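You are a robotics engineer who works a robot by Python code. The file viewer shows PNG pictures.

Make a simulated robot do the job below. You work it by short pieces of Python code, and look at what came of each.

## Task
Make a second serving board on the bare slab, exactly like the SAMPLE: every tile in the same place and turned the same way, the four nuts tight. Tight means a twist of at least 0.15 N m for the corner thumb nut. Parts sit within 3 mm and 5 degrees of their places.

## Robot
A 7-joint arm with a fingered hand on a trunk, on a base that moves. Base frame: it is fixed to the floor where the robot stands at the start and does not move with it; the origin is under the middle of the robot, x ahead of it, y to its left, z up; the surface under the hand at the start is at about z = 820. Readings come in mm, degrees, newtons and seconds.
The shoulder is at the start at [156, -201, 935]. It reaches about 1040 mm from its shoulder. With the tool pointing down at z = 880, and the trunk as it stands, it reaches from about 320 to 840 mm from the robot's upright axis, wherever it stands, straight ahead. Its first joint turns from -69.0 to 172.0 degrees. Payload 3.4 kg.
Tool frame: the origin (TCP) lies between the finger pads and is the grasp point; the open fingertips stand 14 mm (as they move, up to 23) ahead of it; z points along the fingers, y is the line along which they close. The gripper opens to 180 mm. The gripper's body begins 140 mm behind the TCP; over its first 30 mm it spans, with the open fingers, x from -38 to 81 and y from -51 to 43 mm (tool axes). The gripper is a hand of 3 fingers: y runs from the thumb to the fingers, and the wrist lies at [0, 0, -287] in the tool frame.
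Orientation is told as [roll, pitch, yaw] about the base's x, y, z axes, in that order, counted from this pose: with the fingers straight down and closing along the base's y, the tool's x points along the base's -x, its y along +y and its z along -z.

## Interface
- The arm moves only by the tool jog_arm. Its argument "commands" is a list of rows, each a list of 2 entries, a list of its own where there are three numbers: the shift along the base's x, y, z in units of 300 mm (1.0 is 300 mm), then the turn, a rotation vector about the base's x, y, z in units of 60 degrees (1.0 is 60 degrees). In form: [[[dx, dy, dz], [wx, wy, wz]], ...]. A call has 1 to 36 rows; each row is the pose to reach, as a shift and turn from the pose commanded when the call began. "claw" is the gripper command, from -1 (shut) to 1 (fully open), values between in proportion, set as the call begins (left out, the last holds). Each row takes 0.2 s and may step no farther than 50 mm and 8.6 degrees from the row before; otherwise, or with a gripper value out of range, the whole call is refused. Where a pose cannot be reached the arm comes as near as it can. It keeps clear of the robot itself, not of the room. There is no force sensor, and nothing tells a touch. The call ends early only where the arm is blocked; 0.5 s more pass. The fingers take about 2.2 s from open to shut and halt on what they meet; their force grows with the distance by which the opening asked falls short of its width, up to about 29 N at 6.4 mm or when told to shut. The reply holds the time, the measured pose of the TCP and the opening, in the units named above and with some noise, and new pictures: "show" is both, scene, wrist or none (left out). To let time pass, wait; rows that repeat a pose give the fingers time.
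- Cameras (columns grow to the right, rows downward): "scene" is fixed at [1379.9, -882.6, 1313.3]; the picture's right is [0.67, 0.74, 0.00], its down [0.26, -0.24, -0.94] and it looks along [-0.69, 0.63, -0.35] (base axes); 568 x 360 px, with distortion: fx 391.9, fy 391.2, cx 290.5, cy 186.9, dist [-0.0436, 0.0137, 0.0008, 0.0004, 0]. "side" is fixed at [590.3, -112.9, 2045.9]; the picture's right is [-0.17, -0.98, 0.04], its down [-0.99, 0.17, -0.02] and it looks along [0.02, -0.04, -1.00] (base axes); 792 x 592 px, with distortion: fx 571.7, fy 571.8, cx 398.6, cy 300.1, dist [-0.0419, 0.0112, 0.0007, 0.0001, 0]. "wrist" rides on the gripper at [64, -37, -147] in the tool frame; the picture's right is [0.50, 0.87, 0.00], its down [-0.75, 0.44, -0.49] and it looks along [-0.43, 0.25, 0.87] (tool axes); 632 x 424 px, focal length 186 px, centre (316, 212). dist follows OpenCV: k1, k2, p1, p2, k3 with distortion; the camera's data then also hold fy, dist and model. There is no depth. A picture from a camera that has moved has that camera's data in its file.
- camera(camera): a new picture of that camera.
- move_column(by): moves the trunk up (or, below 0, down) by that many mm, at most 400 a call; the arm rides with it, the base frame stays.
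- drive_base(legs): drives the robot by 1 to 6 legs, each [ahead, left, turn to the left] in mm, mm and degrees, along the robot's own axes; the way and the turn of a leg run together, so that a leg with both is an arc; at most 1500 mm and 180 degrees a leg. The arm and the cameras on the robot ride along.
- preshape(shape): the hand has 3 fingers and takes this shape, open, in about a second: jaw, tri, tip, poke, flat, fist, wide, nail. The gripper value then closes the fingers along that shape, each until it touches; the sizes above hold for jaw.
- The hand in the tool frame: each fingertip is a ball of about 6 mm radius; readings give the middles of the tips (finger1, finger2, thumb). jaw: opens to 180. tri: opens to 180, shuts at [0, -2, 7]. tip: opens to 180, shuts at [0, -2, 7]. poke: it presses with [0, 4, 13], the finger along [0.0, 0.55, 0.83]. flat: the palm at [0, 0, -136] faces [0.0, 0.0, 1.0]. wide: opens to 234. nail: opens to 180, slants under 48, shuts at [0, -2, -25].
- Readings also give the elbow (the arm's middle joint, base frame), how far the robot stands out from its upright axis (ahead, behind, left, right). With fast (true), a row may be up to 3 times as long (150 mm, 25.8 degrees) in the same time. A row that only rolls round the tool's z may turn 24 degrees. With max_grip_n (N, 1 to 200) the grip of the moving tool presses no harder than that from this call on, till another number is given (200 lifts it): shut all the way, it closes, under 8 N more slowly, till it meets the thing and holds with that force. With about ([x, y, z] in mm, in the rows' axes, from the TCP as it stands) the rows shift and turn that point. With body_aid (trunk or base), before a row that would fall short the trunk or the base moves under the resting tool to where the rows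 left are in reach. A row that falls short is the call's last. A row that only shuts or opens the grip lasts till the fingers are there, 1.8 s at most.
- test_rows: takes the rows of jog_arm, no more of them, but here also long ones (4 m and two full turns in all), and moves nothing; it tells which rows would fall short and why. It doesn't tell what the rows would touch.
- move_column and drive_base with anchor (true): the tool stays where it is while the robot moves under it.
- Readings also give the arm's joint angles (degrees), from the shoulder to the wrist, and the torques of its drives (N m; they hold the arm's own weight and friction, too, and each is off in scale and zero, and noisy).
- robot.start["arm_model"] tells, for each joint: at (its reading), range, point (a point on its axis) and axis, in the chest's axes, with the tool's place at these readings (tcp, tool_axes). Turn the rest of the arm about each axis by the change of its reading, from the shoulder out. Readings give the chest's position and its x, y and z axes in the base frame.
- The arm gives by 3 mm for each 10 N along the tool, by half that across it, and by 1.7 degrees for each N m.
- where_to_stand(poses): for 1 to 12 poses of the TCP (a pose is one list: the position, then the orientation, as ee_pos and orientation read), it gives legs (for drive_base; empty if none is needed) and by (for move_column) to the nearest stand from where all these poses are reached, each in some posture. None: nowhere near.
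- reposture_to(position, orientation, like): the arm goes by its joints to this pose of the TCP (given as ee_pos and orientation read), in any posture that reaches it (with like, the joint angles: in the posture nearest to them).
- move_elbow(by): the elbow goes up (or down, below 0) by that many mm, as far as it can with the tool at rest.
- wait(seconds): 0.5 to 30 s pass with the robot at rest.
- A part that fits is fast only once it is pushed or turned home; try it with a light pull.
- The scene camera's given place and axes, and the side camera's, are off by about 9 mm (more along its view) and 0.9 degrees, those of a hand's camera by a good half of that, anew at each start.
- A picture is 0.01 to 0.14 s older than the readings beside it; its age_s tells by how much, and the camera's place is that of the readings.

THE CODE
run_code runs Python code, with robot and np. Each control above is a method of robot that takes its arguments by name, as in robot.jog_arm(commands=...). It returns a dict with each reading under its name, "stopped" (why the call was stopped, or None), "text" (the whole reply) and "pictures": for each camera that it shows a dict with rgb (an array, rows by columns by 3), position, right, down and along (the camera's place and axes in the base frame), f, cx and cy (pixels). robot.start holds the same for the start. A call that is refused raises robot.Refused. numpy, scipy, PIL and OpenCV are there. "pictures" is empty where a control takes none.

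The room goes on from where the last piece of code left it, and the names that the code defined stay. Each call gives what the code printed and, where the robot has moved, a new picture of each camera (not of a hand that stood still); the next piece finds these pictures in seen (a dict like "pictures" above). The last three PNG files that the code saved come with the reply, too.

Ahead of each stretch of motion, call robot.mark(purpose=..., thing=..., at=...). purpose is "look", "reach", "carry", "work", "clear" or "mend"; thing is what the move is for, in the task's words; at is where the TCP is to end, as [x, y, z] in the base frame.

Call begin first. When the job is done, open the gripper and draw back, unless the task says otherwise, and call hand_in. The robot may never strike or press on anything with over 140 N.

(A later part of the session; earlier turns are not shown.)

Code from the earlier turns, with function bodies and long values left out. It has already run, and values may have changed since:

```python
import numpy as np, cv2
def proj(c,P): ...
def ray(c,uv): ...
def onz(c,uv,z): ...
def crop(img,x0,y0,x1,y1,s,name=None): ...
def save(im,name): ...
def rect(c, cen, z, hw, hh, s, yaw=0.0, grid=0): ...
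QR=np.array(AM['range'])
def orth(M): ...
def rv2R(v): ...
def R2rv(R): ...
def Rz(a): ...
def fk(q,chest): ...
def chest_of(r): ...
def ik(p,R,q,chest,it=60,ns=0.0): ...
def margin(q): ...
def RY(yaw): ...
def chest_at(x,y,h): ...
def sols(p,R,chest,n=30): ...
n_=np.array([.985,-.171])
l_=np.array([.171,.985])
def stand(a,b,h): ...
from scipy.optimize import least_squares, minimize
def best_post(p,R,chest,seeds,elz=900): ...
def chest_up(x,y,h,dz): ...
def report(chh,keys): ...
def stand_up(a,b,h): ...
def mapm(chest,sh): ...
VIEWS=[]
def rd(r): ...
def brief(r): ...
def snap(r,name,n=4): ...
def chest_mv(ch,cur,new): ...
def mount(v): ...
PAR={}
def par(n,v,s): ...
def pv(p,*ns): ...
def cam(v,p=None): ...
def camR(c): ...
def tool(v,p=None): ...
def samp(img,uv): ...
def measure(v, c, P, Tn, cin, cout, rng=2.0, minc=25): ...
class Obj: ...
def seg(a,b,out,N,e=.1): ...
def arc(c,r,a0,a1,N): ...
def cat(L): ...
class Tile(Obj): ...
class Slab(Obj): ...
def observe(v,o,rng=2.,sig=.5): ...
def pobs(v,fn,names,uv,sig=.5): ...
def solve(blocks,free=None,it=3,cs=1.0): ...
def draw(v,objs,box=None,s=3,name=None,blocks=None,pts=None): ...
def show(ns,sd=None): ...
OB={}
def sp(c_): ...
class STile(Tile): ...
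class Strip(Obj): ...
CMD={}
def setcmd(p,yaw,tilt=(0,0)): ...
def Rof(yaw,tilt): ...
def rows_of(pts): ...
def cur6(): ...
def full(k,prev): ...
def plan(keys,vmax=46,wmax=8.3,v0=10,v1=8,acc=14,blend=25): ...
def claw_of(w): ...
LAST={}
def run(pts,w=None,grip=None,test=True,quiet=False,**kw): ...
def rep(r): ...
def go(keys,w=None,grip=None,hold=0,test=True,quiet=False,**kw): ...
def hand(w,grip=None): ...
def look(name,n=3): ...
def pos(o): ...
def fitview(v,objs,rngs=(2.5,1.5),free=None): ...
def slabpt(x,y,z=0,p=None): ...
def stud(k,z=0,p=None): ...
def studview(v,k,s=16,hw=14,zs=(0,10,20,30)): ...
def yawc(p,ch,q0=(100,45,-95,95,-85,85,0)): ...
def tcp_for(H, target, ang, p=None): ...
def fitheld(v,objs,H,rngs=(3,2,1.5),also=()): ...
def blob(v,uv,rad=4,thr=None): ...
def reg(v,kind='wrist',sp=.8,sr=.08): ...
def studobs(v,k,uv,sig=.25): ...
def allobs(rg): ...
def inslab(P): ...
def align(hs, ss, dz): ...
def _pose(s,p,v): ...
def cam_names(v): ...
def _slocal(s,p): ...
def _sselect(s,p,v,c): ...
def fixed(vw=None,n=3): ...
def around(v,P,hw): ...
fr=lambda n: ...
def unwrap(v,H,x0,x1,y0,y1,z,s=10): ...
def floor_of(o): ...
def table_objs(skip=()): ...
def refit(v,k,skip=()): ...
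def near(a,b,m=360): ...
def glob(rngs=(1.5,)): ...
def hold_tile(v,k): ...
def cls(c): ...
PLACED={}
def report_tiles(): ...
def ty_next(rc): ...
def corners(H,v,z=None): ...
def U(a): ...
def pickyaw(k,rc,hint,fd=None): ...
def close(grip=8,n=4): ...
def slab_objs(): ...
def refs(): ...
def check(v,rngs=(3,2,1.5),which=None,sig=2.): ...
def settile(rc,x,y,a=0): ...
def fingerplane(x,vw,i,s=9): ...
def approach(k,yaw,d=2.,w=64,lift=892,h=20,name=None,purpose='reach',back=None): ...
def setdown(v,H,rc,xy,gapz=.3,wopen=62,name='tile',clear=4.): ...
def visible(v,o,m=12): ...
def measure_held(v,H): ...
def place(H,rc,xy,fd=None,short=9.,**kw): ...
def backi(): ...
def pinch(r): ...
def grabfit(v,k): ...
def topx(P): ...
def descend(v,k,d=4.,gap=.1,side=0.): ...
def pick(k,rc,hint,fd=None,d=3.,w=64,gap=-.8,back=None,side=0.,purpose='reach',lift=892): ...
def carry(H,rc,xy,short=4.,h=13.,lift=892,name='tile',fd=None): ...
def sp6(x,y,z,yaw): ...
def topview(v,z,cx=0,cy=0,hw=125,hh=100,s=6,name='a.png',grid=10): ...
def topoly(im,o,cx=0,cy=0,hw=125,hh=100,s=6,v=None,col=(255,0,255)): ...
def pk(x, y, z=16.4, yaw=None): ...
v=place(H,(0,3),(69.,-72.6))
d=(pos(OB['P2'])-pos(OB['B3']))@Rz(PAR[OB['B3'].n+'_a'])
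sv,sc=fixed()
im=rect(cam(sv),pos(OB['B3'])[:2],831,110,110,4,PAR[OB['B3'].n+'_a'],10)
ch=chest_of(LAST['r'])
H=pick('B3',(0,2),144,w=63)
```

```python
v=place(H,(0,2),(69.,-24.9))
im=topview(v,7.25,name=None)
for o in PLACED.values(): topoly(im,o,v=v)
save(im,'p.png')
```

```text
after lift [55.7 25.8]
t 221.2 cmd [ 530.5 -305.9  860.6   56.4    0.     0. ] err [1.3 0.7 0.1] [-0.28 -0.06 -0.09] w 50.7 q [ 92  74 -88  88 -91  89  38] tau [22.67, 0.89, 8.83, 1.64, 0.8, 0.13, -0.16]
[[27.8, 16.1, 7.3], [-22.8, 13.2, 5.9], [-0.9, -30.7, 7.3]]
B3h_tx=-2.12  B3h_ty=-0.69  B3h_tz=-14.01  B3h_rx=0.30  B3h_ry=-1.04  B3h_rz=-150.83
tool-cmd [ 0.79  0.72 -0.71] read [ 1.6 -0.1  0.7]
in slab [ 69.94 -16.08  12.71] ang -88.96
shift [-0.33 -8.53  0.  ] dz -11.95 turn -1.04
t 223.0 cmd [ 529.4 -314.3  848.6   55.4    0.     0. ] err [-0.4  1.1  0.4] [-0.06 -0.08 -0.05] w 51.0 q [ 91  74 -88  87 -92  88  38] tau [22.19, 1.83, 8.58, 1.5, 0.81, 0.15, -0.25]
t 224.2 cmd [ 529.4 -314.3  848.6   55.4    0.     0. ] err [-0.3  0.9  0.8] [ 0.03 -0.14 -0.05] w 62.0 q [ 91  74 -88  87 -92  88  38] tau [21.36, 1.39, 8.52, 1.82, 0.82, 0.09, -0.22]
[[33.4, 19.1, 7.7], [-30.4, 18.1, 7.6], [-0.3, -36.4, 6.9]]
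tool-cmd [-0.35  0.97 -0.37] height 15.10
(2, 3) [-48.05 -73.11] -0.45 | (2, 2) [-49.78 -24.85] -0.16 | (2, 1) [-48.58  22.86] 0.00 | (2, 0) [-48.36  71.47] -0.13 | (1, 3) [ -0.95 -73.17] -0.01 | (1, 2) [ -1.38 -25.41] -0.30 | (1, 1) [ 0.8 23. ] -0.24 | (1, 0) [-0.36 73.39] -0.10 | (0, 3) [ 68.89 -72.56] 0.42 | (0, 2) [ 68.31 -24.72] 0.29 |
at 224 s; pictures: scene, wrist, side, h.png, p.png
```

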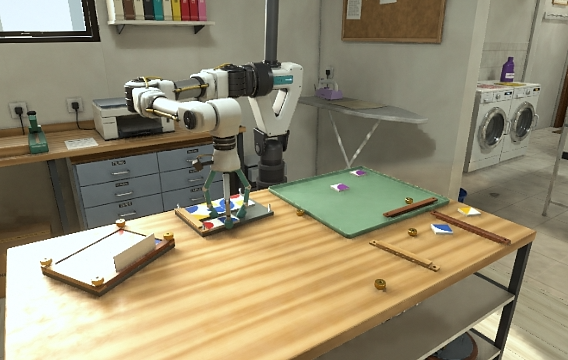

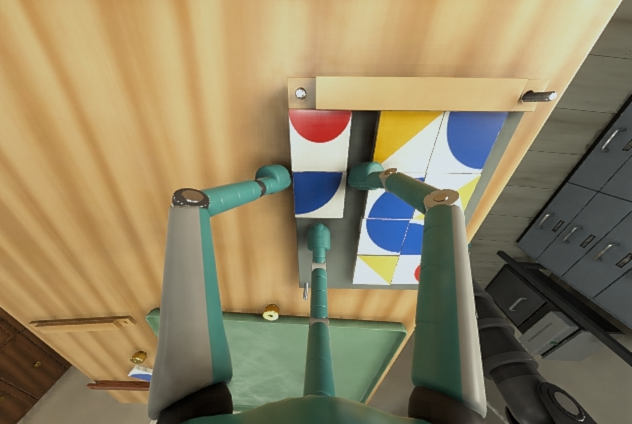

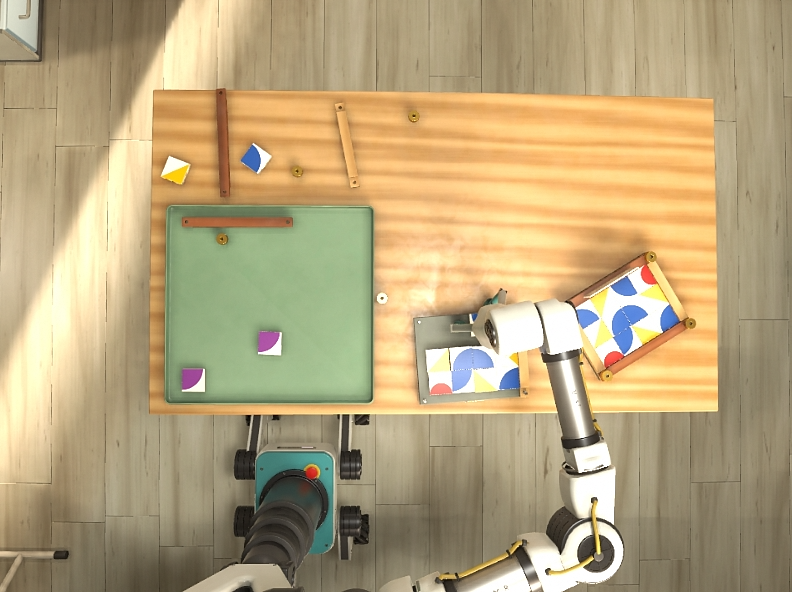

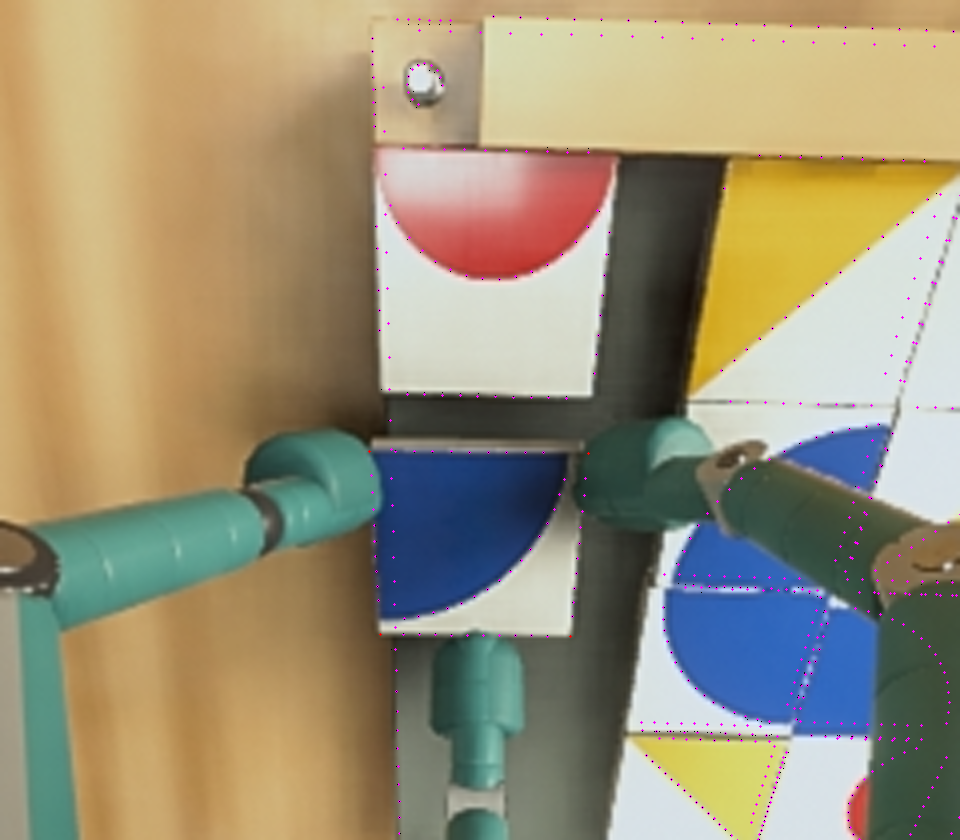

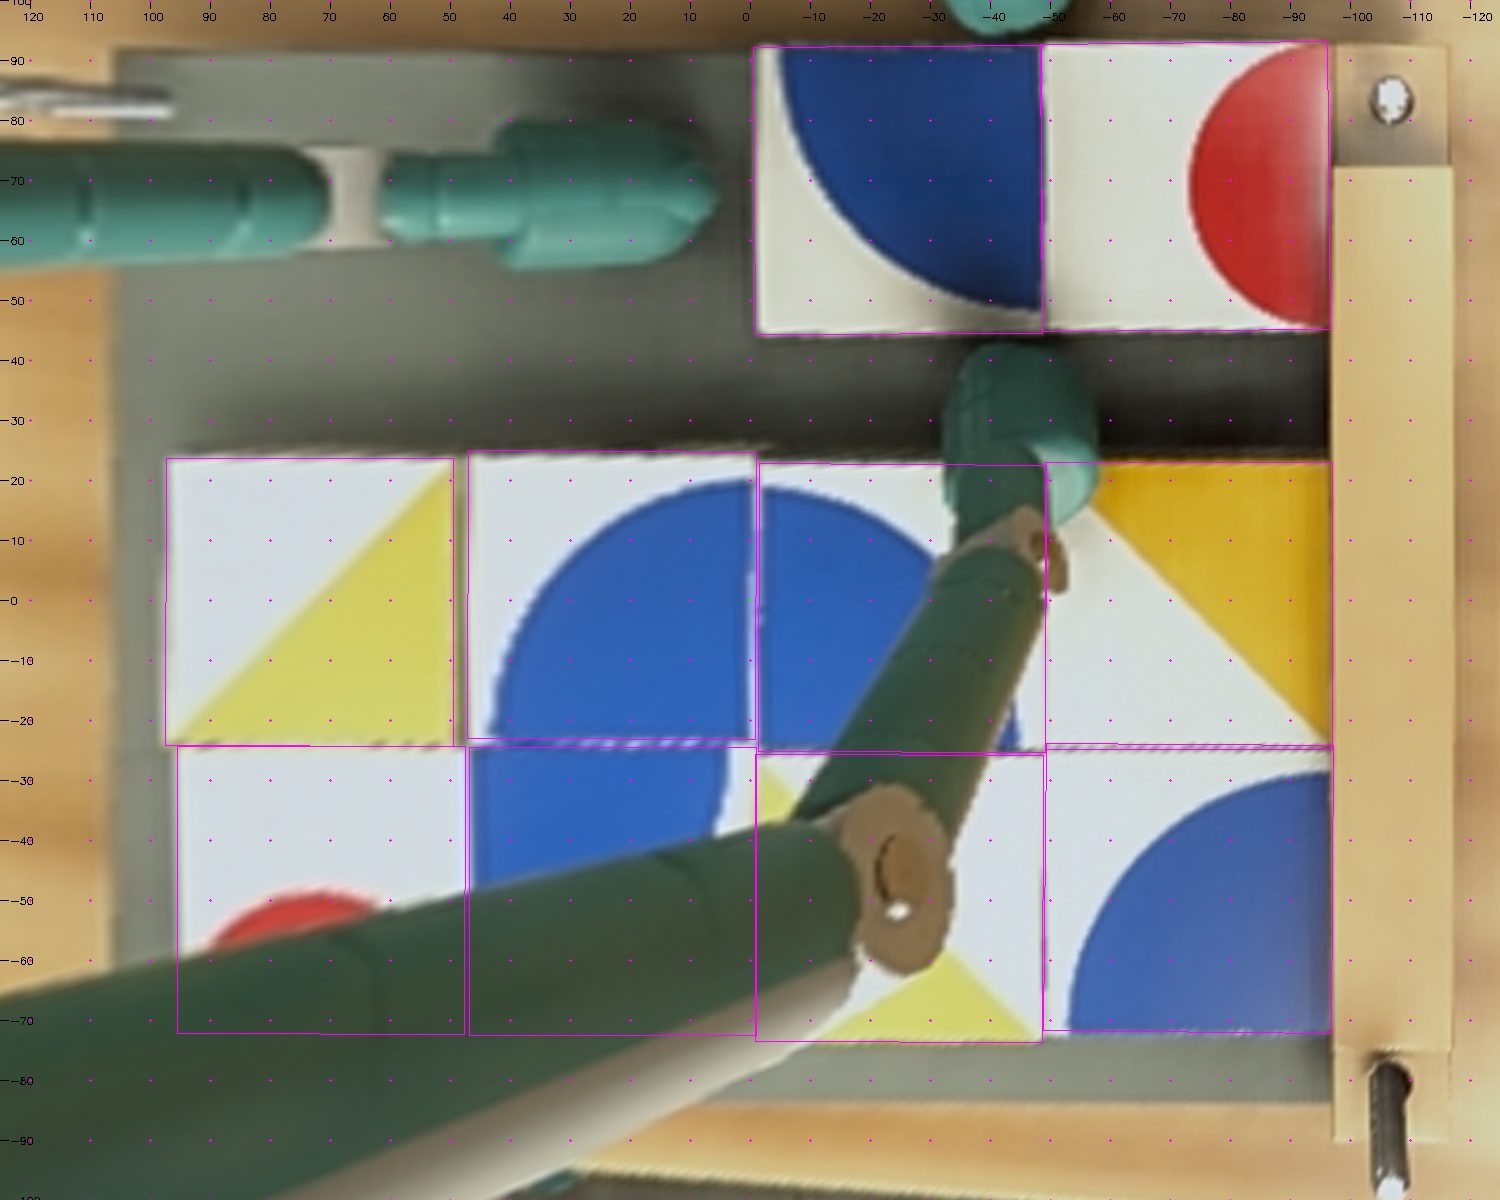

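```python
sv,sc=fixed()
c=cam(sv); r=LAST['r']; bx,by,bh=r['robot x, y, heading']; print(bx,by,bh)
box=(130,370,430,592); s=5
im=crop(sv['rgb'],*box,s).copy()
def pl(im,c,P,box,s,col,closed=False):
    q=((proj(c,np.array(P,float))-box[:2])+.5)*s-.5
    cv2.polylines(im,[np.round(q).astype(np.int32)],closed,col,1); return q
B=lambda a,l,z:np.array([bx,by,0])+Rz(bh)@[a,l,z]
for z in range(0,900,100):
    q=pl(im,c,[B(-5,0,z),B(5,0,z)],box,s,(255,0,0)); cv2.putText(im,str(z),tuple(q[0].astype(int)),0,.4,(255,255,0),1)
for a in range(-200,400,100):
    pl(im,c,[B(a,-250,100),B(a,250,100)],box,s,(0,0,255))
save(im,'a.png')
crop(sc['rgb'],200,90,568,360,4,'b.png');
print([ (x['name'],np.round(x['position'])) for x in VIEWS[:6]])
```

```text
90.8 223.5 -10.4
[('start', array([ 311., -405., 1183.])), ('up', array([ 312., -404., 1402.])), ('drv', array([ 326., -224., 1403.])), ('pass1', array([ 530., -226., 1096.])), ('L2pre1', array([ 707.,   47., 1014.])), ('L2dn2', array([702.,  46., 986.]))]
at 224 s; pictures: a.png, b.png
```

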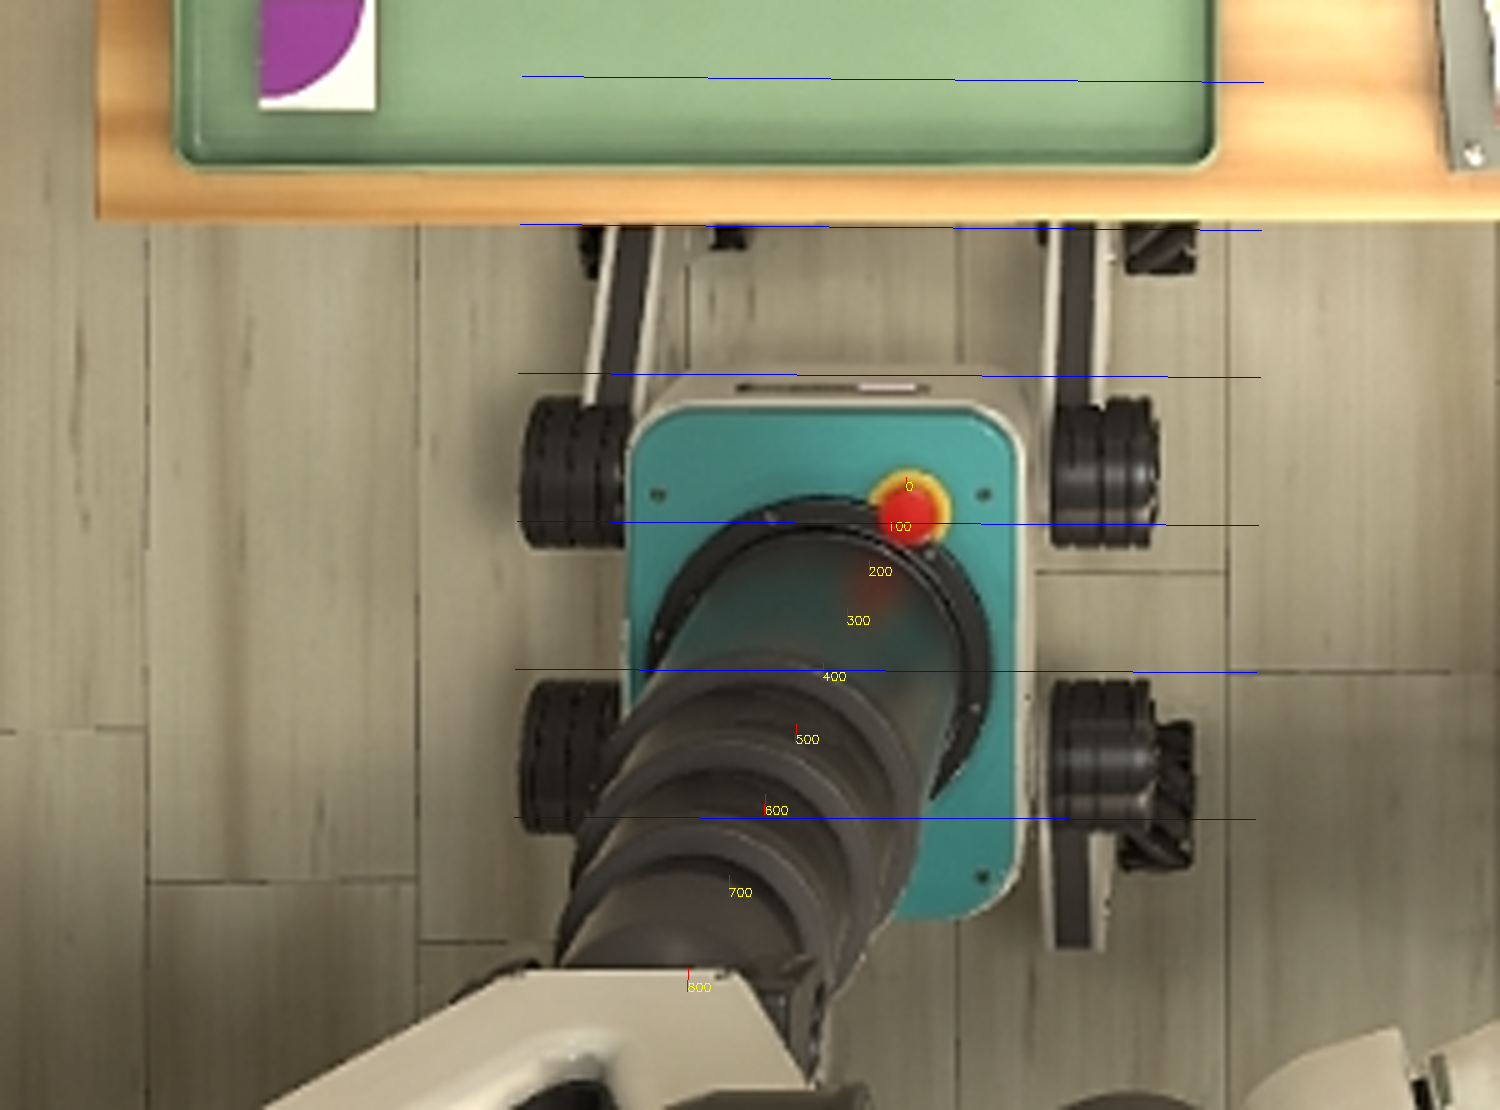

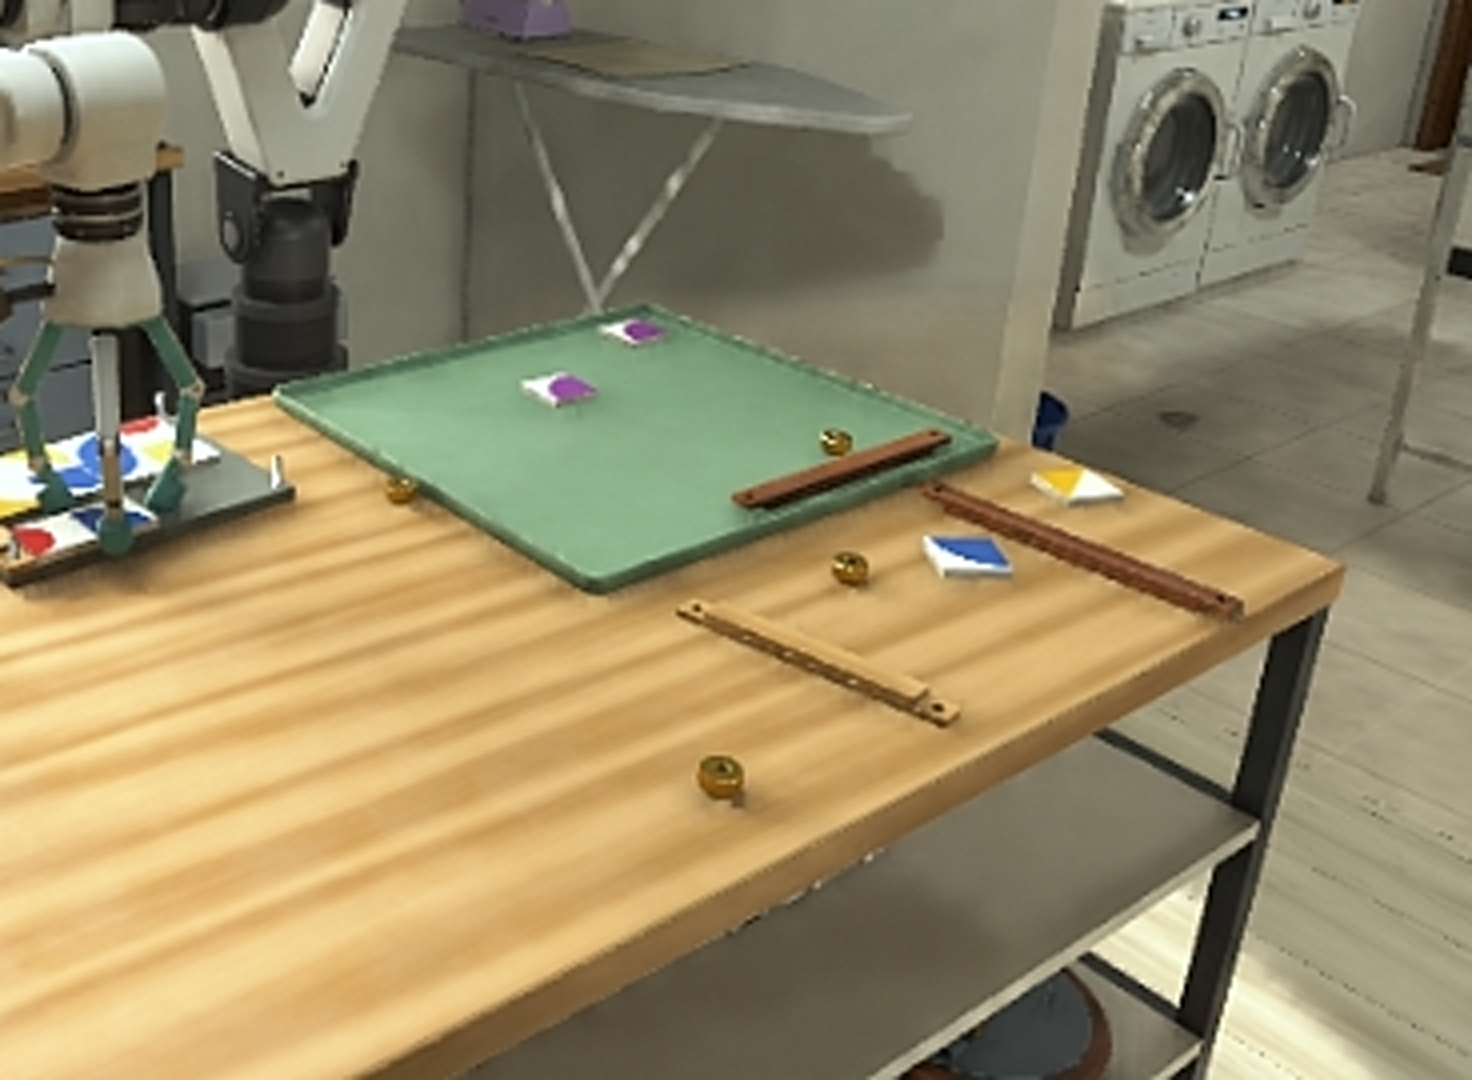

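```python
print(QR.T); print(n_,l_)
ab=lambda P:np.array([np.array(P)[...,:2]@n_[:2]-388,np.array(P)[...,:2]@l_[:2]]).T
# table corners from the side camera
for uv in[(149.5,413.5),(153.5,90.5),(713,99),(718,411)]: print(ab(onz(cam(sv),uv,820.)).round(0))
c=cam(sc)
px=lambda x,y:(200+(x+.5)/4-.5,90+(y+.5)/4-.5)
print('far-left top corner',ab(onz(c,px(1344,567),820.)))
def onA(c,uv,a):
    d=ray(c,uv); o=np.array(c['position']); t=(388+a-o[:2]@n_[:2])/(d[:2]@n_[:2]); P=o+t*d; return np.r_[ab(P),P[2]].round(0)
for a in(665,680,695):
    print(a,'leg right',onA(c,px(1326,612),a),onA(c,px(1226,1040),a),'leg mid',onA(c,px(1305,622),a),'shelf1',onA(c,px(1257,822),a),onA(c,px(1257,837),a),'shelf2',onA(c,px(1200,1040),a),onA(c,px(1200,1055),a))
for k in('Y1','B1','L1','D1','D2'): print(k,ab(pos(OB[k])).round(0))
print(chest_of(LAST['r']))
```

```text
[[ -66.  -23. -147.    2. -164. -115. -172.]
 [ 170.  147.  147.  144.  164.  115.  172.]]
[ 0.985 -0.171] [0.171 0.985]
[ -5. 481.]
[688. 482.]
[ 690. -752.]
[  -6. -753.]
far-left top corner [693.64931138 476.15175294]
665 leg right [665. 541. 751.] [665. 567. 323.] leg mid [665. 509. 752.] shelf1 [665. 515. 572.] [665. 522. 554.] shelf2 [665. 516. 351.] [665. 524. 330.]
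680 leg right [680. 501. 770.] [680. 527. 356.] leg mid [680. 471. 772.] shelf1 [680. 477. 597.] [680. 483. 580.] shelf2 [680. 477. 383.] [680. 485. 364.]
695 leg right [695. 462. 789.] [695. 487. 390.] leg mid [695. 432. 791.] shelf1 [695. 438. 622.] [695. 445. 606.] shelf2 [695. 439. 416.] [695. 446. 397.]
Y1 [514. 431.]
B1 [540. 260.]
L1 [571.  65.]
D1 [574. 330.]
D2 [402. 296.]
(array([ 123.7,  213.9, 1166.2]), array([[ 0.97928631,  0.17650777,  0.09921356],
       [-0.17498364,  0.98428052, -0.02392887],
       [-0.1018776 ,  0.00607247,  0.99477841]]))
at 224 s; pictures: none, as the robot has not moved
```

```python
NUT={}
for k,uv,z in(('n4',(381.8,297.8),833),('n3',(221.5,239),837),('n2',(297,171),833),('n1',(413.6,115.6),833)):
    NUT[k]=onz(cam(sv),uv,float(z)); print(k,NUT[k].round(1),ab(NUT[k]).round(0))
cur=LAST['r']['robot x, y, heading']; ch0=chest_of(LAST['r']); qn=np.array(LAST['r']['joint angles'])
def base_ab(a,b,h): p=n_*(388+a)+l_*b; return (p[0],p[1],h)
TG={k:pos(OB[k])[:2] for k in('Y1','B1','L1','D1','D2')}
TG.update({k:NUT[k][:2] for k in NUT})
for k,xy in dict(t01=(69,23),t00=(68,71),pL=(-48,110),Ll=(0,107),Df=(-82,0),Dr=(82,0),FL=(-82.7,106.8),FR=(-82.7,-106.8),RL=(82.7,106.8),RR=(82.7,-106.8),pF0=(-80,71)).items(): TG[k]=slabpt(*xy)[:2]
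def survey(st,keys=None,z=848.):
    ch=chest_mv(ch0,cur,st); out=[]
    for k in keys or TG:
        b=best_post(np.array([*TG[k],z]),RY(0),ch,[qn],950)
        out.append('%s:%s'%(k,'--' if b is None else '%d'%b[0]))
    sh=fk(qn,ch)[2][1]
    print(np.round(st),'sh',ab(sh).round(0),round(sh[2]),' '.join(out))
for a,b,h in[(-165,425,-10),(-165,445,-10),(-175,425,-10),(-175,425,-2),(-185,420,5)]:
    survey(base_ab(a,b,h))
```

```text
n4 [ 618.6 -118.8  833. ] [242. -11.]
n3 [797.7 193.2 837. ] [365. 327.]
n2 [914.9  13.4 833. ] [511. 170.]
n1 [ 993.1 -252.1  833. ] [633. -79.]
[292. 380. -10.] sh [-115.  225.] 1164 Y1:34 B1:35 L1:33 D1:34 D2:37 n4:28 n3:38 n2:36 n1:-- t01:41 t00:40 pL:23 Ll:28 Df:22 Dr:42 FL:18 FR:29 RL:37 RR:29 pF0:19
[296. 400. -10.] sh [-115.  245.] 1164 Y1:36 B1:35 L1:32 D1:34 D2:37 n4:29 n3:37 n2:35 n1:-- t01:41 t00:40 pL:24 Ll:31 Df:23 Dr:42 FL:18 FR:31 RL:39 RR:29 pF0:20
[282. 382. -10.] sh [-125.  225.] 1164 Y1:33 B1:35 L1:29 D1:33 D2:37 n4:28 n3:38 n2:35 n1:-- t01:41 t00:41 pL:24 Ll:29 Df:24 Dr:42 FL:20 FR:31 RL:38 RR:29 pF0:21
[282. 382.  -2.] sh [-98. 234.] 1164 Y1:36 B1:35 L1:34 D1:35 D2:36 n4:33 n3:37 n2:35 n1:-- t01:33 t00:32 pL:13 Ll:21 Df:12 Dr:35 FL:7 FR:20 RL:34 RR:40 pF0:9
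[272. 379.   5.] sh [-85. 240.] 1164 Y1:36 B1:35 L1:34 D1:35 D2:36 n4:32 n3:36 n2:35 n1:-- t01:24 t00:23 pL:4 Ll:12 Df:4 Dr:27 FL:0 FR:12 RL:25 RR:33 pF0:0
at 224 s; pictures: none, as the robot has not moved
```

```python
p=CMD['p'].copy()
go([[p[0],p[1],905]],v0=8,acc=14,v1=12)
st=base_ab(-175,435,-10); d=Rz(cur[2]).T@[st[0]-cur[0],st[1]-cur[1],0]; print(d)
c=pos(OB['Y1']); robot.mark(purpose='reach',thing='yellow tile',at=[float(c[0]),float(c[1]),834.])
r=robot.drive_base(legs=[[25.,float(d[1]),0.4],[float(d[0]-25),0.,0.]]); print(r['text']); LAST['r']=r
print(ab(r['robot x, y, heading'][:2]))
```

```text
t 225.6 cmd [ 529.4 -314.3  905.    55.4    0.     0. ] err [ 0.3 -0.4 -0.3] [ 0.03 -0.14 -0.05] w 62.5 q [ 98  74 -88  87 -90  94  38] tau [22.06, -1.09, 8.55, 1.45, 0.75, 0.1, -0.27]
[159.78602377 200.69353605   0.        ]
t: 230.8
ee_pos: [651.7, -125.6, 904.4]
orientation: [-0.1, 0.1, 55.6]
width: 62.5
shape: jaw
fingertips: [[33.6, 18.2, 6.8], [-31.8, 18.9, 7.2], [-0.3, -36.4, 6.9]]
joint angles: [97.9, 74.0, -88.0, 87.2, -90.1, 94.1, 37.7]
joint torques: [21.17, -0.82, 8.38, 1.69, 0.73, 0.05, -0.23]
elbow: [299.3, -175.8, 1168.1]
trunk travel left (down, up): [-272.0, 271.0]
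robot x, y, heading: [208.3, 411.8, -9.7]
stands out: [605.0, 284.0, 265.0, 633.0]
chest position: [240.6, 400.3, 1164.9]
chest axes: [[0.9804, -0.1683, -0.1021], [0.1698, 0.9855, 0.0061], [0.0996, -0.0233, 0.9948]]
stopped in leg 2: the robot was blocked (the scanner: something stands in the base's way); the commanded pose is now the measured one
[-253.2423  441.2423]
at 231 s; pictures: scene, wrist, side
```

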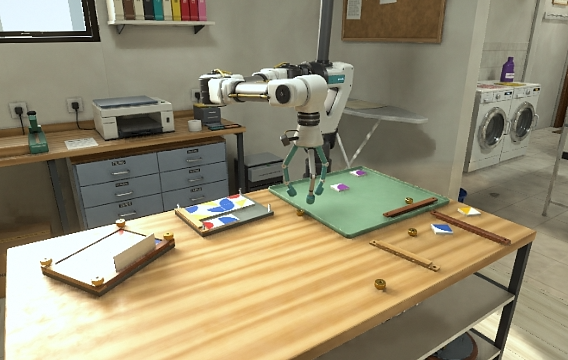

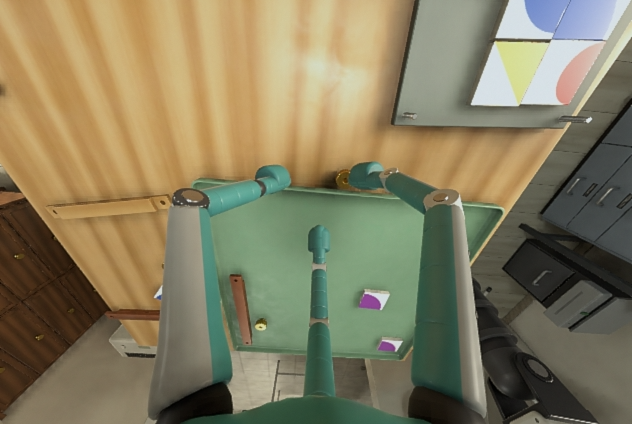

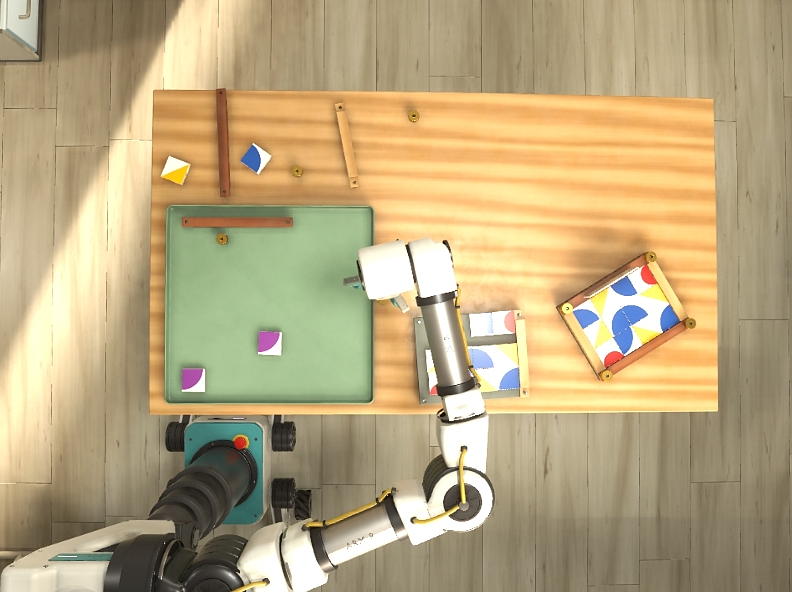

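```python
setcmd(r['ee_pos'],r['orientation'][2],(0,0))
for x in VIEWS[:4]:
    rr=x['r']; ch=chest_of(rr); print(x['name'],rr['robot x, y, heading'],rr['chest position'],np.round(ch[1][:,2],3),rr['trunk travel left (down, up)'],rr['stands out'],'sh',fk(np.array(rr['joint angles']),ch)[2][:2].round(0).tolist())
print(robot.start['text'][:1500])
def P6(xy,z,yaw): return [float(xy[0]),float(xy[1]),float(z),0.,0.,float((yaw+180)%360-180)]
for ks in(['Y1'],['B1'],['L1'],['D1'],['n1'],['Y1','B1','t01','t00'],['Y1','B1','L1','D1','t01','t00','Ll','Df','Dr'],['Y1','B1','L1','D1','n1','n2','FL','FR','RL','RR']):
    try: print(ks,robot.where_to_stand(poses=[P6(TG[k],840,90) for k in ks])['text'])
    except Exception as e: print(ks,e)
```

```text
start [1.3, -0.3, -0.1] [141.4, -5.2, 942.1] [ 0.464 -0.005  0.886] [-50.0, 492.0] [483.0, 256.0, 239.0, 544.0] sh [[156.0, -126.0, 934.0], [156.0, -201.0, 934.0]]
up [1.2, -0.3, -0.1] [32.6, -5.4, 1161.9] [ 0.103 -0.005  0.995] [-270.0, 272.0] [468.0, 256.0, 239.0, 504.0] sh [[49.0, -127.0, 1160.0], [49.0, -202.0, 1160.0]]
drv [90.4, 229.8, -10.4] [121.4, 217.3, 1163.5] [ 0.101 -0.023  0.995] [-269.0, 273.0] [468.0, 266.0, 259.0, 503.0] sh [[116.0, 95.0, 1161.0], [102.0, 21.0, 1161.0]]
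pass1 [90.8, 223.5, -10.4] [124.2, 214.8, 1160.8] [ 0.105 -0.024  0.994] [-269.0, 273.0] [601.0, 265.0, 258.0, 612.0] sh [[119.0, 93.0, 1158.0], [105.0, 19.0, 1158.0]]
t: 0.0
ee_pos: [374.6, -364.5, 1036.3]
orientation: [0.1, 0.2, 0.0]
width: 180.0
shape: jaw
fingertips: [[83.4, 47.9, 6.1], [-83.2, 46.7, 7.4], [-0.5, -96.2, 6.8]]
joint angles: [55.6, 137.6, -0.7, 104.2, -39.1, 106.8, 99.4]
joint torques: [1.44, 11.52, 4.68, -5.88, 0.76, 0.05, -0.14]
elbow: [51.7, -458.8, 1200.1]
trunk travel left (down, up): [-50.0, 492.0]
robot x, y, heading: [1.3, -0.3, -0.1]
stands out: [483.0, 256.0, 239.0, 544.0]
chest position: [141.4, -5.2, 942.1]
chest axes: [[0.8859, 0.0024, -0.4639], [0.0, 1.0, 0.0051], [0.4639, -0.0045, 0.8859]]
['Y1'] legs: [[150.0, 300.0, 0.0]]
by: 0.0
['B1'] legs: [[225.0, 300.0, 0.0]]
by: 0.0
['L1'] legs: [[375.0, 300.0, 0.0]]
by: -100.0
['D1'] legs: [[225.0, 300.0, 0.0]]
by: 0.0
['n1'] legs: [[750.0, 300.0, 0.0]]
by: 0.0
['Y1', 'B1', 't01', 't00'] legs: []
by: -200.0
['Y1', 'B1', 'L1', 'D1', 't01', 't00', 'Ll', 'Df', 'Dr'] legs: [[0.0, -150.0, 0.0], [0.0, 0.0, 90.0]]
by: 0.0
['Y1', 'B1', 'L1', 'D1', 'n1', 'n2', 'FL', 'FR', 'RL', 'RR'] legs: [[0.0, -375.0, 0.0], [0.0, 0.0, 90.0]]
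by: 0.0
at 231 s; pictures: scene, wrist, side
```

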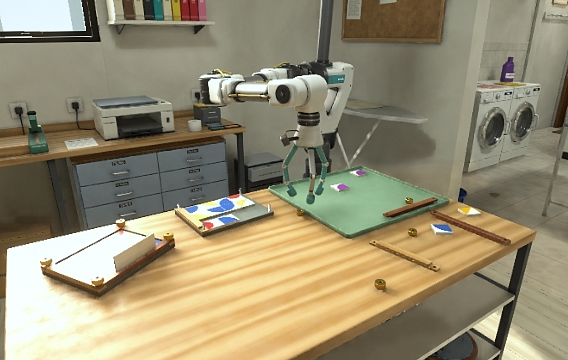

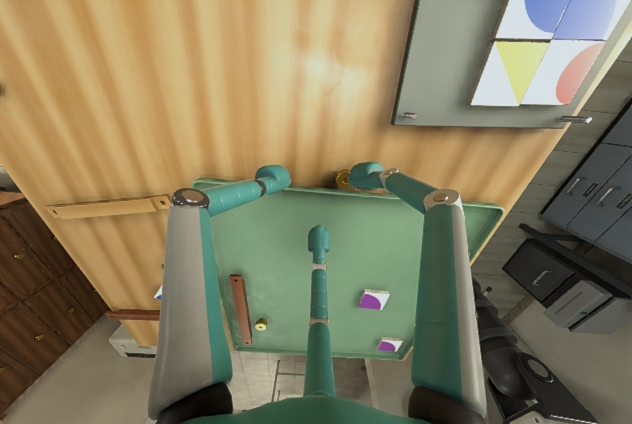

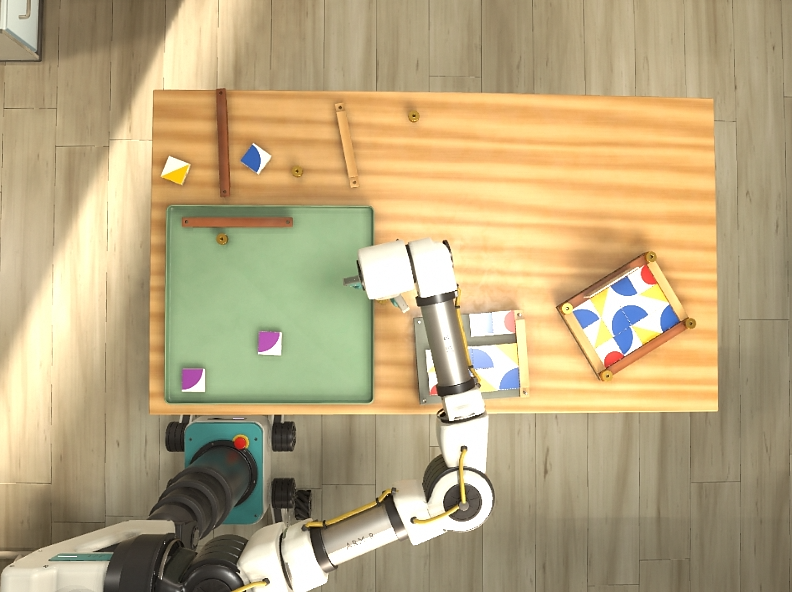

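```python
cur=LAST['r']['robot x, y, heading']; qn=np.array(LAST['r']['joint angles'])
def chest_bow(st,z):
    pit=np.radians(max(0,27.6-(z-942)*.0986)); R=rv2R([0,pit,0]); p=np.array([1.+302*np.sin(pit),-5.,z])
    return Rz(st[2])@p+[st[0],st[1],0],Rz(st[2])@R
print(chest_bow(cur,1165))
def survey(st,zc,keys=None,zs=(848.,)):
    ch=chest_bow(st,zc); out=[]
    for k in keys or TG:
        o=[]
        for z in zs:
            b=best_post(np.array([*TG[k],z]),RY(0),ch,[qn],zc-20)
            o.append('--' if b is None else '%d'%b[0])
        out.append(k+':'+'/'.join(o))
    sh=fk(qn,ch)[2][1]
    print(np.round(st),zc,'sh',ab(sh).round(0),round(sh[2]),' '.join(out))
for zc in(1040,1000,965,930,900):
    survey(cur,zc,zs=(835.,892.))
```

```text
(array([ 237.55505542,  401.72682237, 1165.        ]), array([[ 0.9809786 ,  0.16848938,  0.09639668],
       [-0.16768174,  0.98570347, -0.01647739],
       [-0.09779481,  0.        ,  0.9952066 ]]))
[208. 412. -10.] 1040 sh [-144.  240.] 1035 Y1:29/25 B1:28/24 L1:5/-49 D1:22/11 D2:32/29 n4:12/4 n3:33/30 n2:28/24 n1:--/-- t01:34/2 t00:34/2 pL:25/23 Ll:30/26 Df:24/22 Dr:12/2 FL:21/19 FR:29/26 RL:12/3 RR:11/3 pF0:22/20
[208. 412. -10.] 1000 sh [-124.  240.] 994 Y1:28/24 B1:26/22 L1:21/6 D1:24/18 D2:29/24 n4:6/2 n3:29/25 n2:26/22 n1:--/-- t01:30/26 t00:30/26 pL:22/19 Ll:26/22 Df:21/18 Dr:5/27 FL:18/16 FR:26/23 RL:31/26 RR:5/27 pF0:19/17
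[208. 412. -10.] 965 sh [-108.  240.] 958 Y1:26/22 B1:24/20 L1:19/5 D1:23/17 D2:24/20 n4:1/-1 n3:25/20 n2:24/20 n1:--/-- t01:27/23 t00:27/23 pL:18/16 Ll:23/19 Df:18/15 Dr:28/24 FL:15/13 FR:23/20 RL:27/23 RR:29/24 pF0:16/14
[208. 412. -10.] 930 sh [-92. 241.] 923 Y1:23/18 B1:21/17 L1:17/11 D1:21/15 D2:20/15 n4:-1/22 n3:20/15 n2:19/15 n1:--/-- t01:24/20 t00:24/19 pL:15/12 Ll:19/16 Df:15/13 Dr:25/20 FL:12/10 FR:20/17 RL:24/20 RR:26/21 pF0:13/11
[208. 412. -10.] 900 sh [-79. 241.] 892 Y1:19/14 B1:17/13 L1:15/8 D1:18/13 D2:16/11 n4:23/19 n3:16/11 n2:15/11 n1:--/-- t01:21/17 t00:21/17 pL:13/10 Ll:17/13 Df:13/10 Dr:22/18 FL:10/7 FR:18/15 RL:21/17 RR:23/18 pF0:11/8
at 231 s; pictures: none, as the robot has not moved
```

```python
r=robot.move_column(by=-195.,anchor=True); print(r['text']); LAST['r']=r
ch=chest_of(r); qn=np.array(r['joint angles']); print('shoulder',ab(fk(qn,ch)[2][1]),fk(qn,ch)[2][1][2])
setcmd(r['ee_pos'],r['orientation'][2],(0,0))
```

```text
t: 236.3
ee_pos: [652.5, -125.6, 904.1]
orientation: [-0.2, 0.0, 55.6]
width: 62.5
shape: jaw
fingertips: [[33.6, 18.2, 6.8], [-31.8, 18.9, 7.2], [-0.3, -36.4, 6.9]]
joint angles: [139.2, 78.0, -90.7, 92.7, -83.0, 115.9, 40.6]
joint torques: [16.72, -8.58, 7.52, 0.6, 0.71, 0.02, -0.23]
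elbow: [334.4, -186.0, 1039.3]
out of reach, approached as far as the arm can: row 1
trunk travel left (down, up): [-100.0, 442.0]
robot x, y, heading: [208.3, 411.8, -9.7]
stands out: [605.0, 283.0, 265.0, 640.0]
chest position: [320.8, 387.4, 993.7]
chest axes: [[0.9165, -0.1557, -0.3684], [0.1698, 0.9855, 0.0061], [0.3621, -0.0681, 0.9296]]
shoulder [-123.19473062  240.35432589] 986.8764300725865
at 236 s; pictures: scene, wrist, side
```

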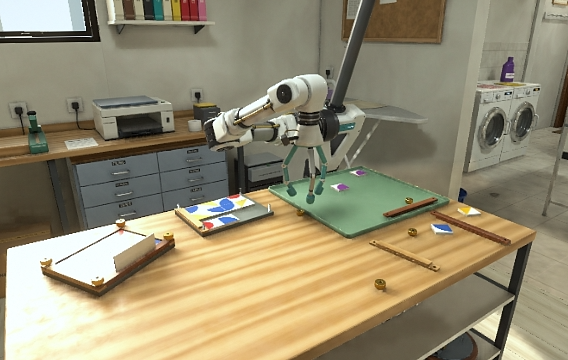

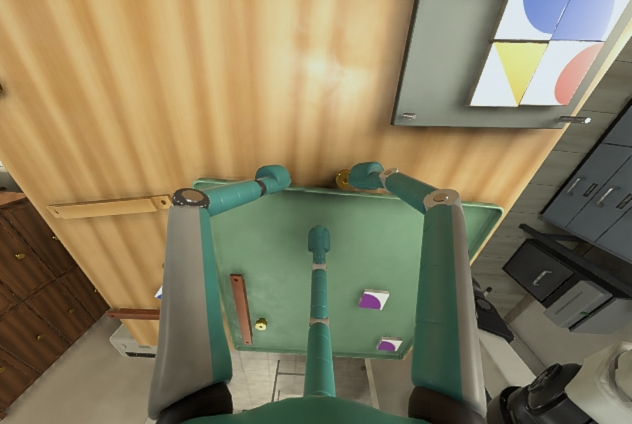

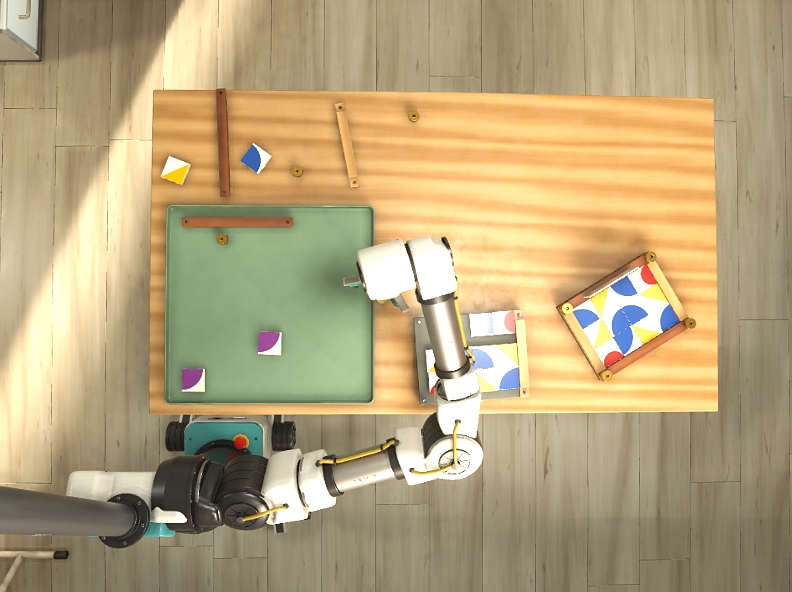

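```python
def sweep(p,yaw,ch,q0,zs):
    q=np.array(q0,float); out=[]
    for ze in zs:
        def f(x):
            tp,tR,pts,_=fk(x,ch); return np.r_[(p-tp),300*R2rv(RY(yaw)@tR.T),(pts[3][2]-ze)*.2]
        s=least_squares(f,q,max_nfev=60); q=s.x
        print('   el z',ze,'res %.1f'%np.linalg.norm(s.fun),np.round(q).astype(int),'margin %d'%margin(q)[:6].min())
    return q
print('now'); sweep(np.array(r['ee_pos']),55.6,ch,qn,[1040,1080,1120,1160,1200])
for k,z in(('t00',848),('t00',892),('FL',880),('Y1',835),('Y1',885),('L1',835),('L1',870)):
    p=np.array([*TG[k],z]); q,e,_=ik(p,RY(90),qn+[0,0,0,0,0,-5,0],ch,100); print(k,z,round(e,1)); sweep(p,90,ch,q,[1060,1110,1160,1200])
```

```text
now
   el z 1040 res 0.0 [141  78 -95  92 -83 115  40] margin 0
   el z 1080 res 0.0 [ 171   75 -131   92  -76  107   38] margin 0
   el z 1120 res 0.0 [ 187   70 -153   92  -70  100   36] margin -16
   el z 1160 res 0.0 [ 194   63 -167   93  -63   93   33] margin -24
   el z 1200 res 0.0 [ 197   56 -178   94  -56   86   29] margin -30
t00 848 0.0
   el z 1060 res 0.0 [ 71 105 -38  96 -79 101 -14] margin 13
   el z 1110 res 0.0 [ 57 113 -33  96 -71  92 -16] margin 22
   el z 1160 res 0.0 [ 47 120 -33  97 -63  84 -20] margin 26
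   el z 1200 res 0.0 [ 41 127 -35  97 -56  77 -24] margin 19
t00 892 0.0
   el z 1060 res 0.0 [ 67 104 -27  92 -79 109 -14] margin 6
   el z 1110 res 0.0 [ 56 112 -25  93 -71 100 -16] margin 15
   el z 1160 res 0.0 [ 48 120 -27  93 -63  91 -20] margin 24
   el z 1200 res 0.0 [ 42 127 -30  94 -56  84 -24] margin 20
FL 880 0.0
   el z 1060 res 0.0 [ 96 126 -55 112 -73 106 -18] margin 8
   el z 1110 res 0.0 [ 85 132 -53 113 -68  97 -22] margin 15
   el z 1160 res 0.0 [ 75 138 -53 113 -62  89 -26] margin 9
   el z 1200 res 0.0 [ 68 143 -54 114 -57  82 -30] margin 4
Y1 835 0.0
   el z 1060 res 0.0 [122  11 -89  47 -84 100  27] margin 15
   el z 1110 res 0.0 [ 132   10 -114   49  -62   90   24] margin 25
   el z 1160 res 0.0 [ 142    5 -139   52  -38   80   18] margin 7
   el z 1200 res 0.0 [ 150   -4 -164   57  -10   72    6] margin -17
Y1 885 0.0
   el z 1060 res 0.0 [121   9 -74  43 -97 109  24] margin 5
   el z 1110 res 0.0 [ 131    9 -102   43  -71   98   23] margin 16
   el z 1160 res 0.0 [ 141    6 -130   46  -44   88   18] margin 16
   el z 1200 res 0.0 [ 149   -1 -155   50  -19   81   10] margin -8
L1 835 0.0
   el z 1060 res 0.0 [124  29 -99  22 -84 100 -18] margin 15
   el z 1110 res 0.0 [ 137   24 -163   28  -25   87  -23] margin -16
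   el z 1160 res 2.6 [ 141    9 -212   42   24   81  -38] margin -64
   el z 1200 res 9.8 [ 142    9 -211   44   22   79  -38] margin -63
L1 870 0.0
   el z 1060 res 0.0 [ 120   25  -51   17 -130  109  -22] margin 5
   el z 1110 res 0.0 [ 128   12  -69  -15 -118  100  -36] margin -16
   el z 1160 res 3.9 [ 132   17  -22  -13 -165   97  -31] margin -14
   el z 1200 res 10.6 [ 134   16  -22  -16 -166   95  -32] margin -18
at 236 s; pictures: none, as the robot has not moved
```

```python
print([(i,x['name'],round(x['r']['orientation'][2])) for i,x in enumerate(VIEWS)])
ims=[VIEWS[i]['rgb'] for i in (0,1,2,3)]
save(cv2.resize(np.vstack([np.hstack(ims[:2]),np.hstack(ims[2:])]),None,fx=1.5,fy=1.5,interpolation=cv2.INTER_CUBIC),'a.png')
crop(robot.start['pictures']['side']['rgb'],200,380,560,592,4,'b.png')
crop(robot.start['pictures']['scene']['rgb'],0,60,568,360,3,'c.png');
```

```text
[(0, 'start', 0), (1, 'up', 0), (2, 'drv', -10), (3, 'pass1', 55), (4, 'L2pre1', 104), (5, 'L2dn2', 104), (6, 'L2gr3', 104), (7, 'L2h4', 174), (8, 'L2h5', 174), (9, 'L2h8', 174), (10, 'L2rel9', 174), (11, 'B2pre10', -98), (12, 'B2dn11', -97), (13, 'B2gr12', -97), (14, 'B2h13', 174), (15, 'T2314', 175), (16, 'Y2pre15', 159), (17, 'Y2gr16', 159), (18, 'Y2l19', 159), (19, 'Y3pre22', -152), (20, 'Y3dn23', -152), (21, 'Y3gr24', -152), (22, 'Y3l25', -152), (23, 'Y3h26', 55), (24, 'T2227', 54), (25, 'B4pre28', 48), (26, 'B4gr29', 48), (27, 'B4gr30', 48), (28, 'B4gr31', 48), (29, 'B4h32', 54), (30, 'T2133', 55), (31, 'R1pre34', 155), (32, 'R1gr35', 155), (33, 'R1h36', 56), (34, 'T2037', 58), (35, 'R1m40', 58), (36, 'R1m41', 56), (37, 'R1m42', 56), (38, 'Y2pre45', -141), (39, 'Y2gr46', -141), (40, 'Y2h47', 56), (41, 'T1348', 54), (42, 'B5pre49', 80), (43, 'B5gr50', 81), (44, 'B5h51', 175), (45, 'T1252',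 175), (46, 'B6pre53', -173), (47, 'B6gr54', -173), (48, 'B6h55', 55), (49, 'T1156', 54), (50, 'Y4pre57', 80), (51, 'Y4gr58', 80), (52, 'Y4h59', 174), (53, 'Y4pre62', 68), (54, 'Y4dn63', 67), (55, 'Y4gr64', 67), (56, 'Y4h65', 174), (57, 'T1066', 175), (58, 'poke67', 84), (59, 'push68', 84), (60, 'poke69', 84), (61, 'poke72', 84), (62, 'poke73', 84), (63, 'R2pre74', -169), (64, 'R2dn75', -170), (65, 'R2gr76', -170), (66, 'R2h77', 55), (67, 'T0378', 54), (68, 'B3pre81', 144), (69, 'B3dn82', 144), (70, 'B3gr83', 144), (71, 'B3h84', 56), (72, 'T0285', 55)]
at 236 s; pictures: a.png, b.png, c.png
```

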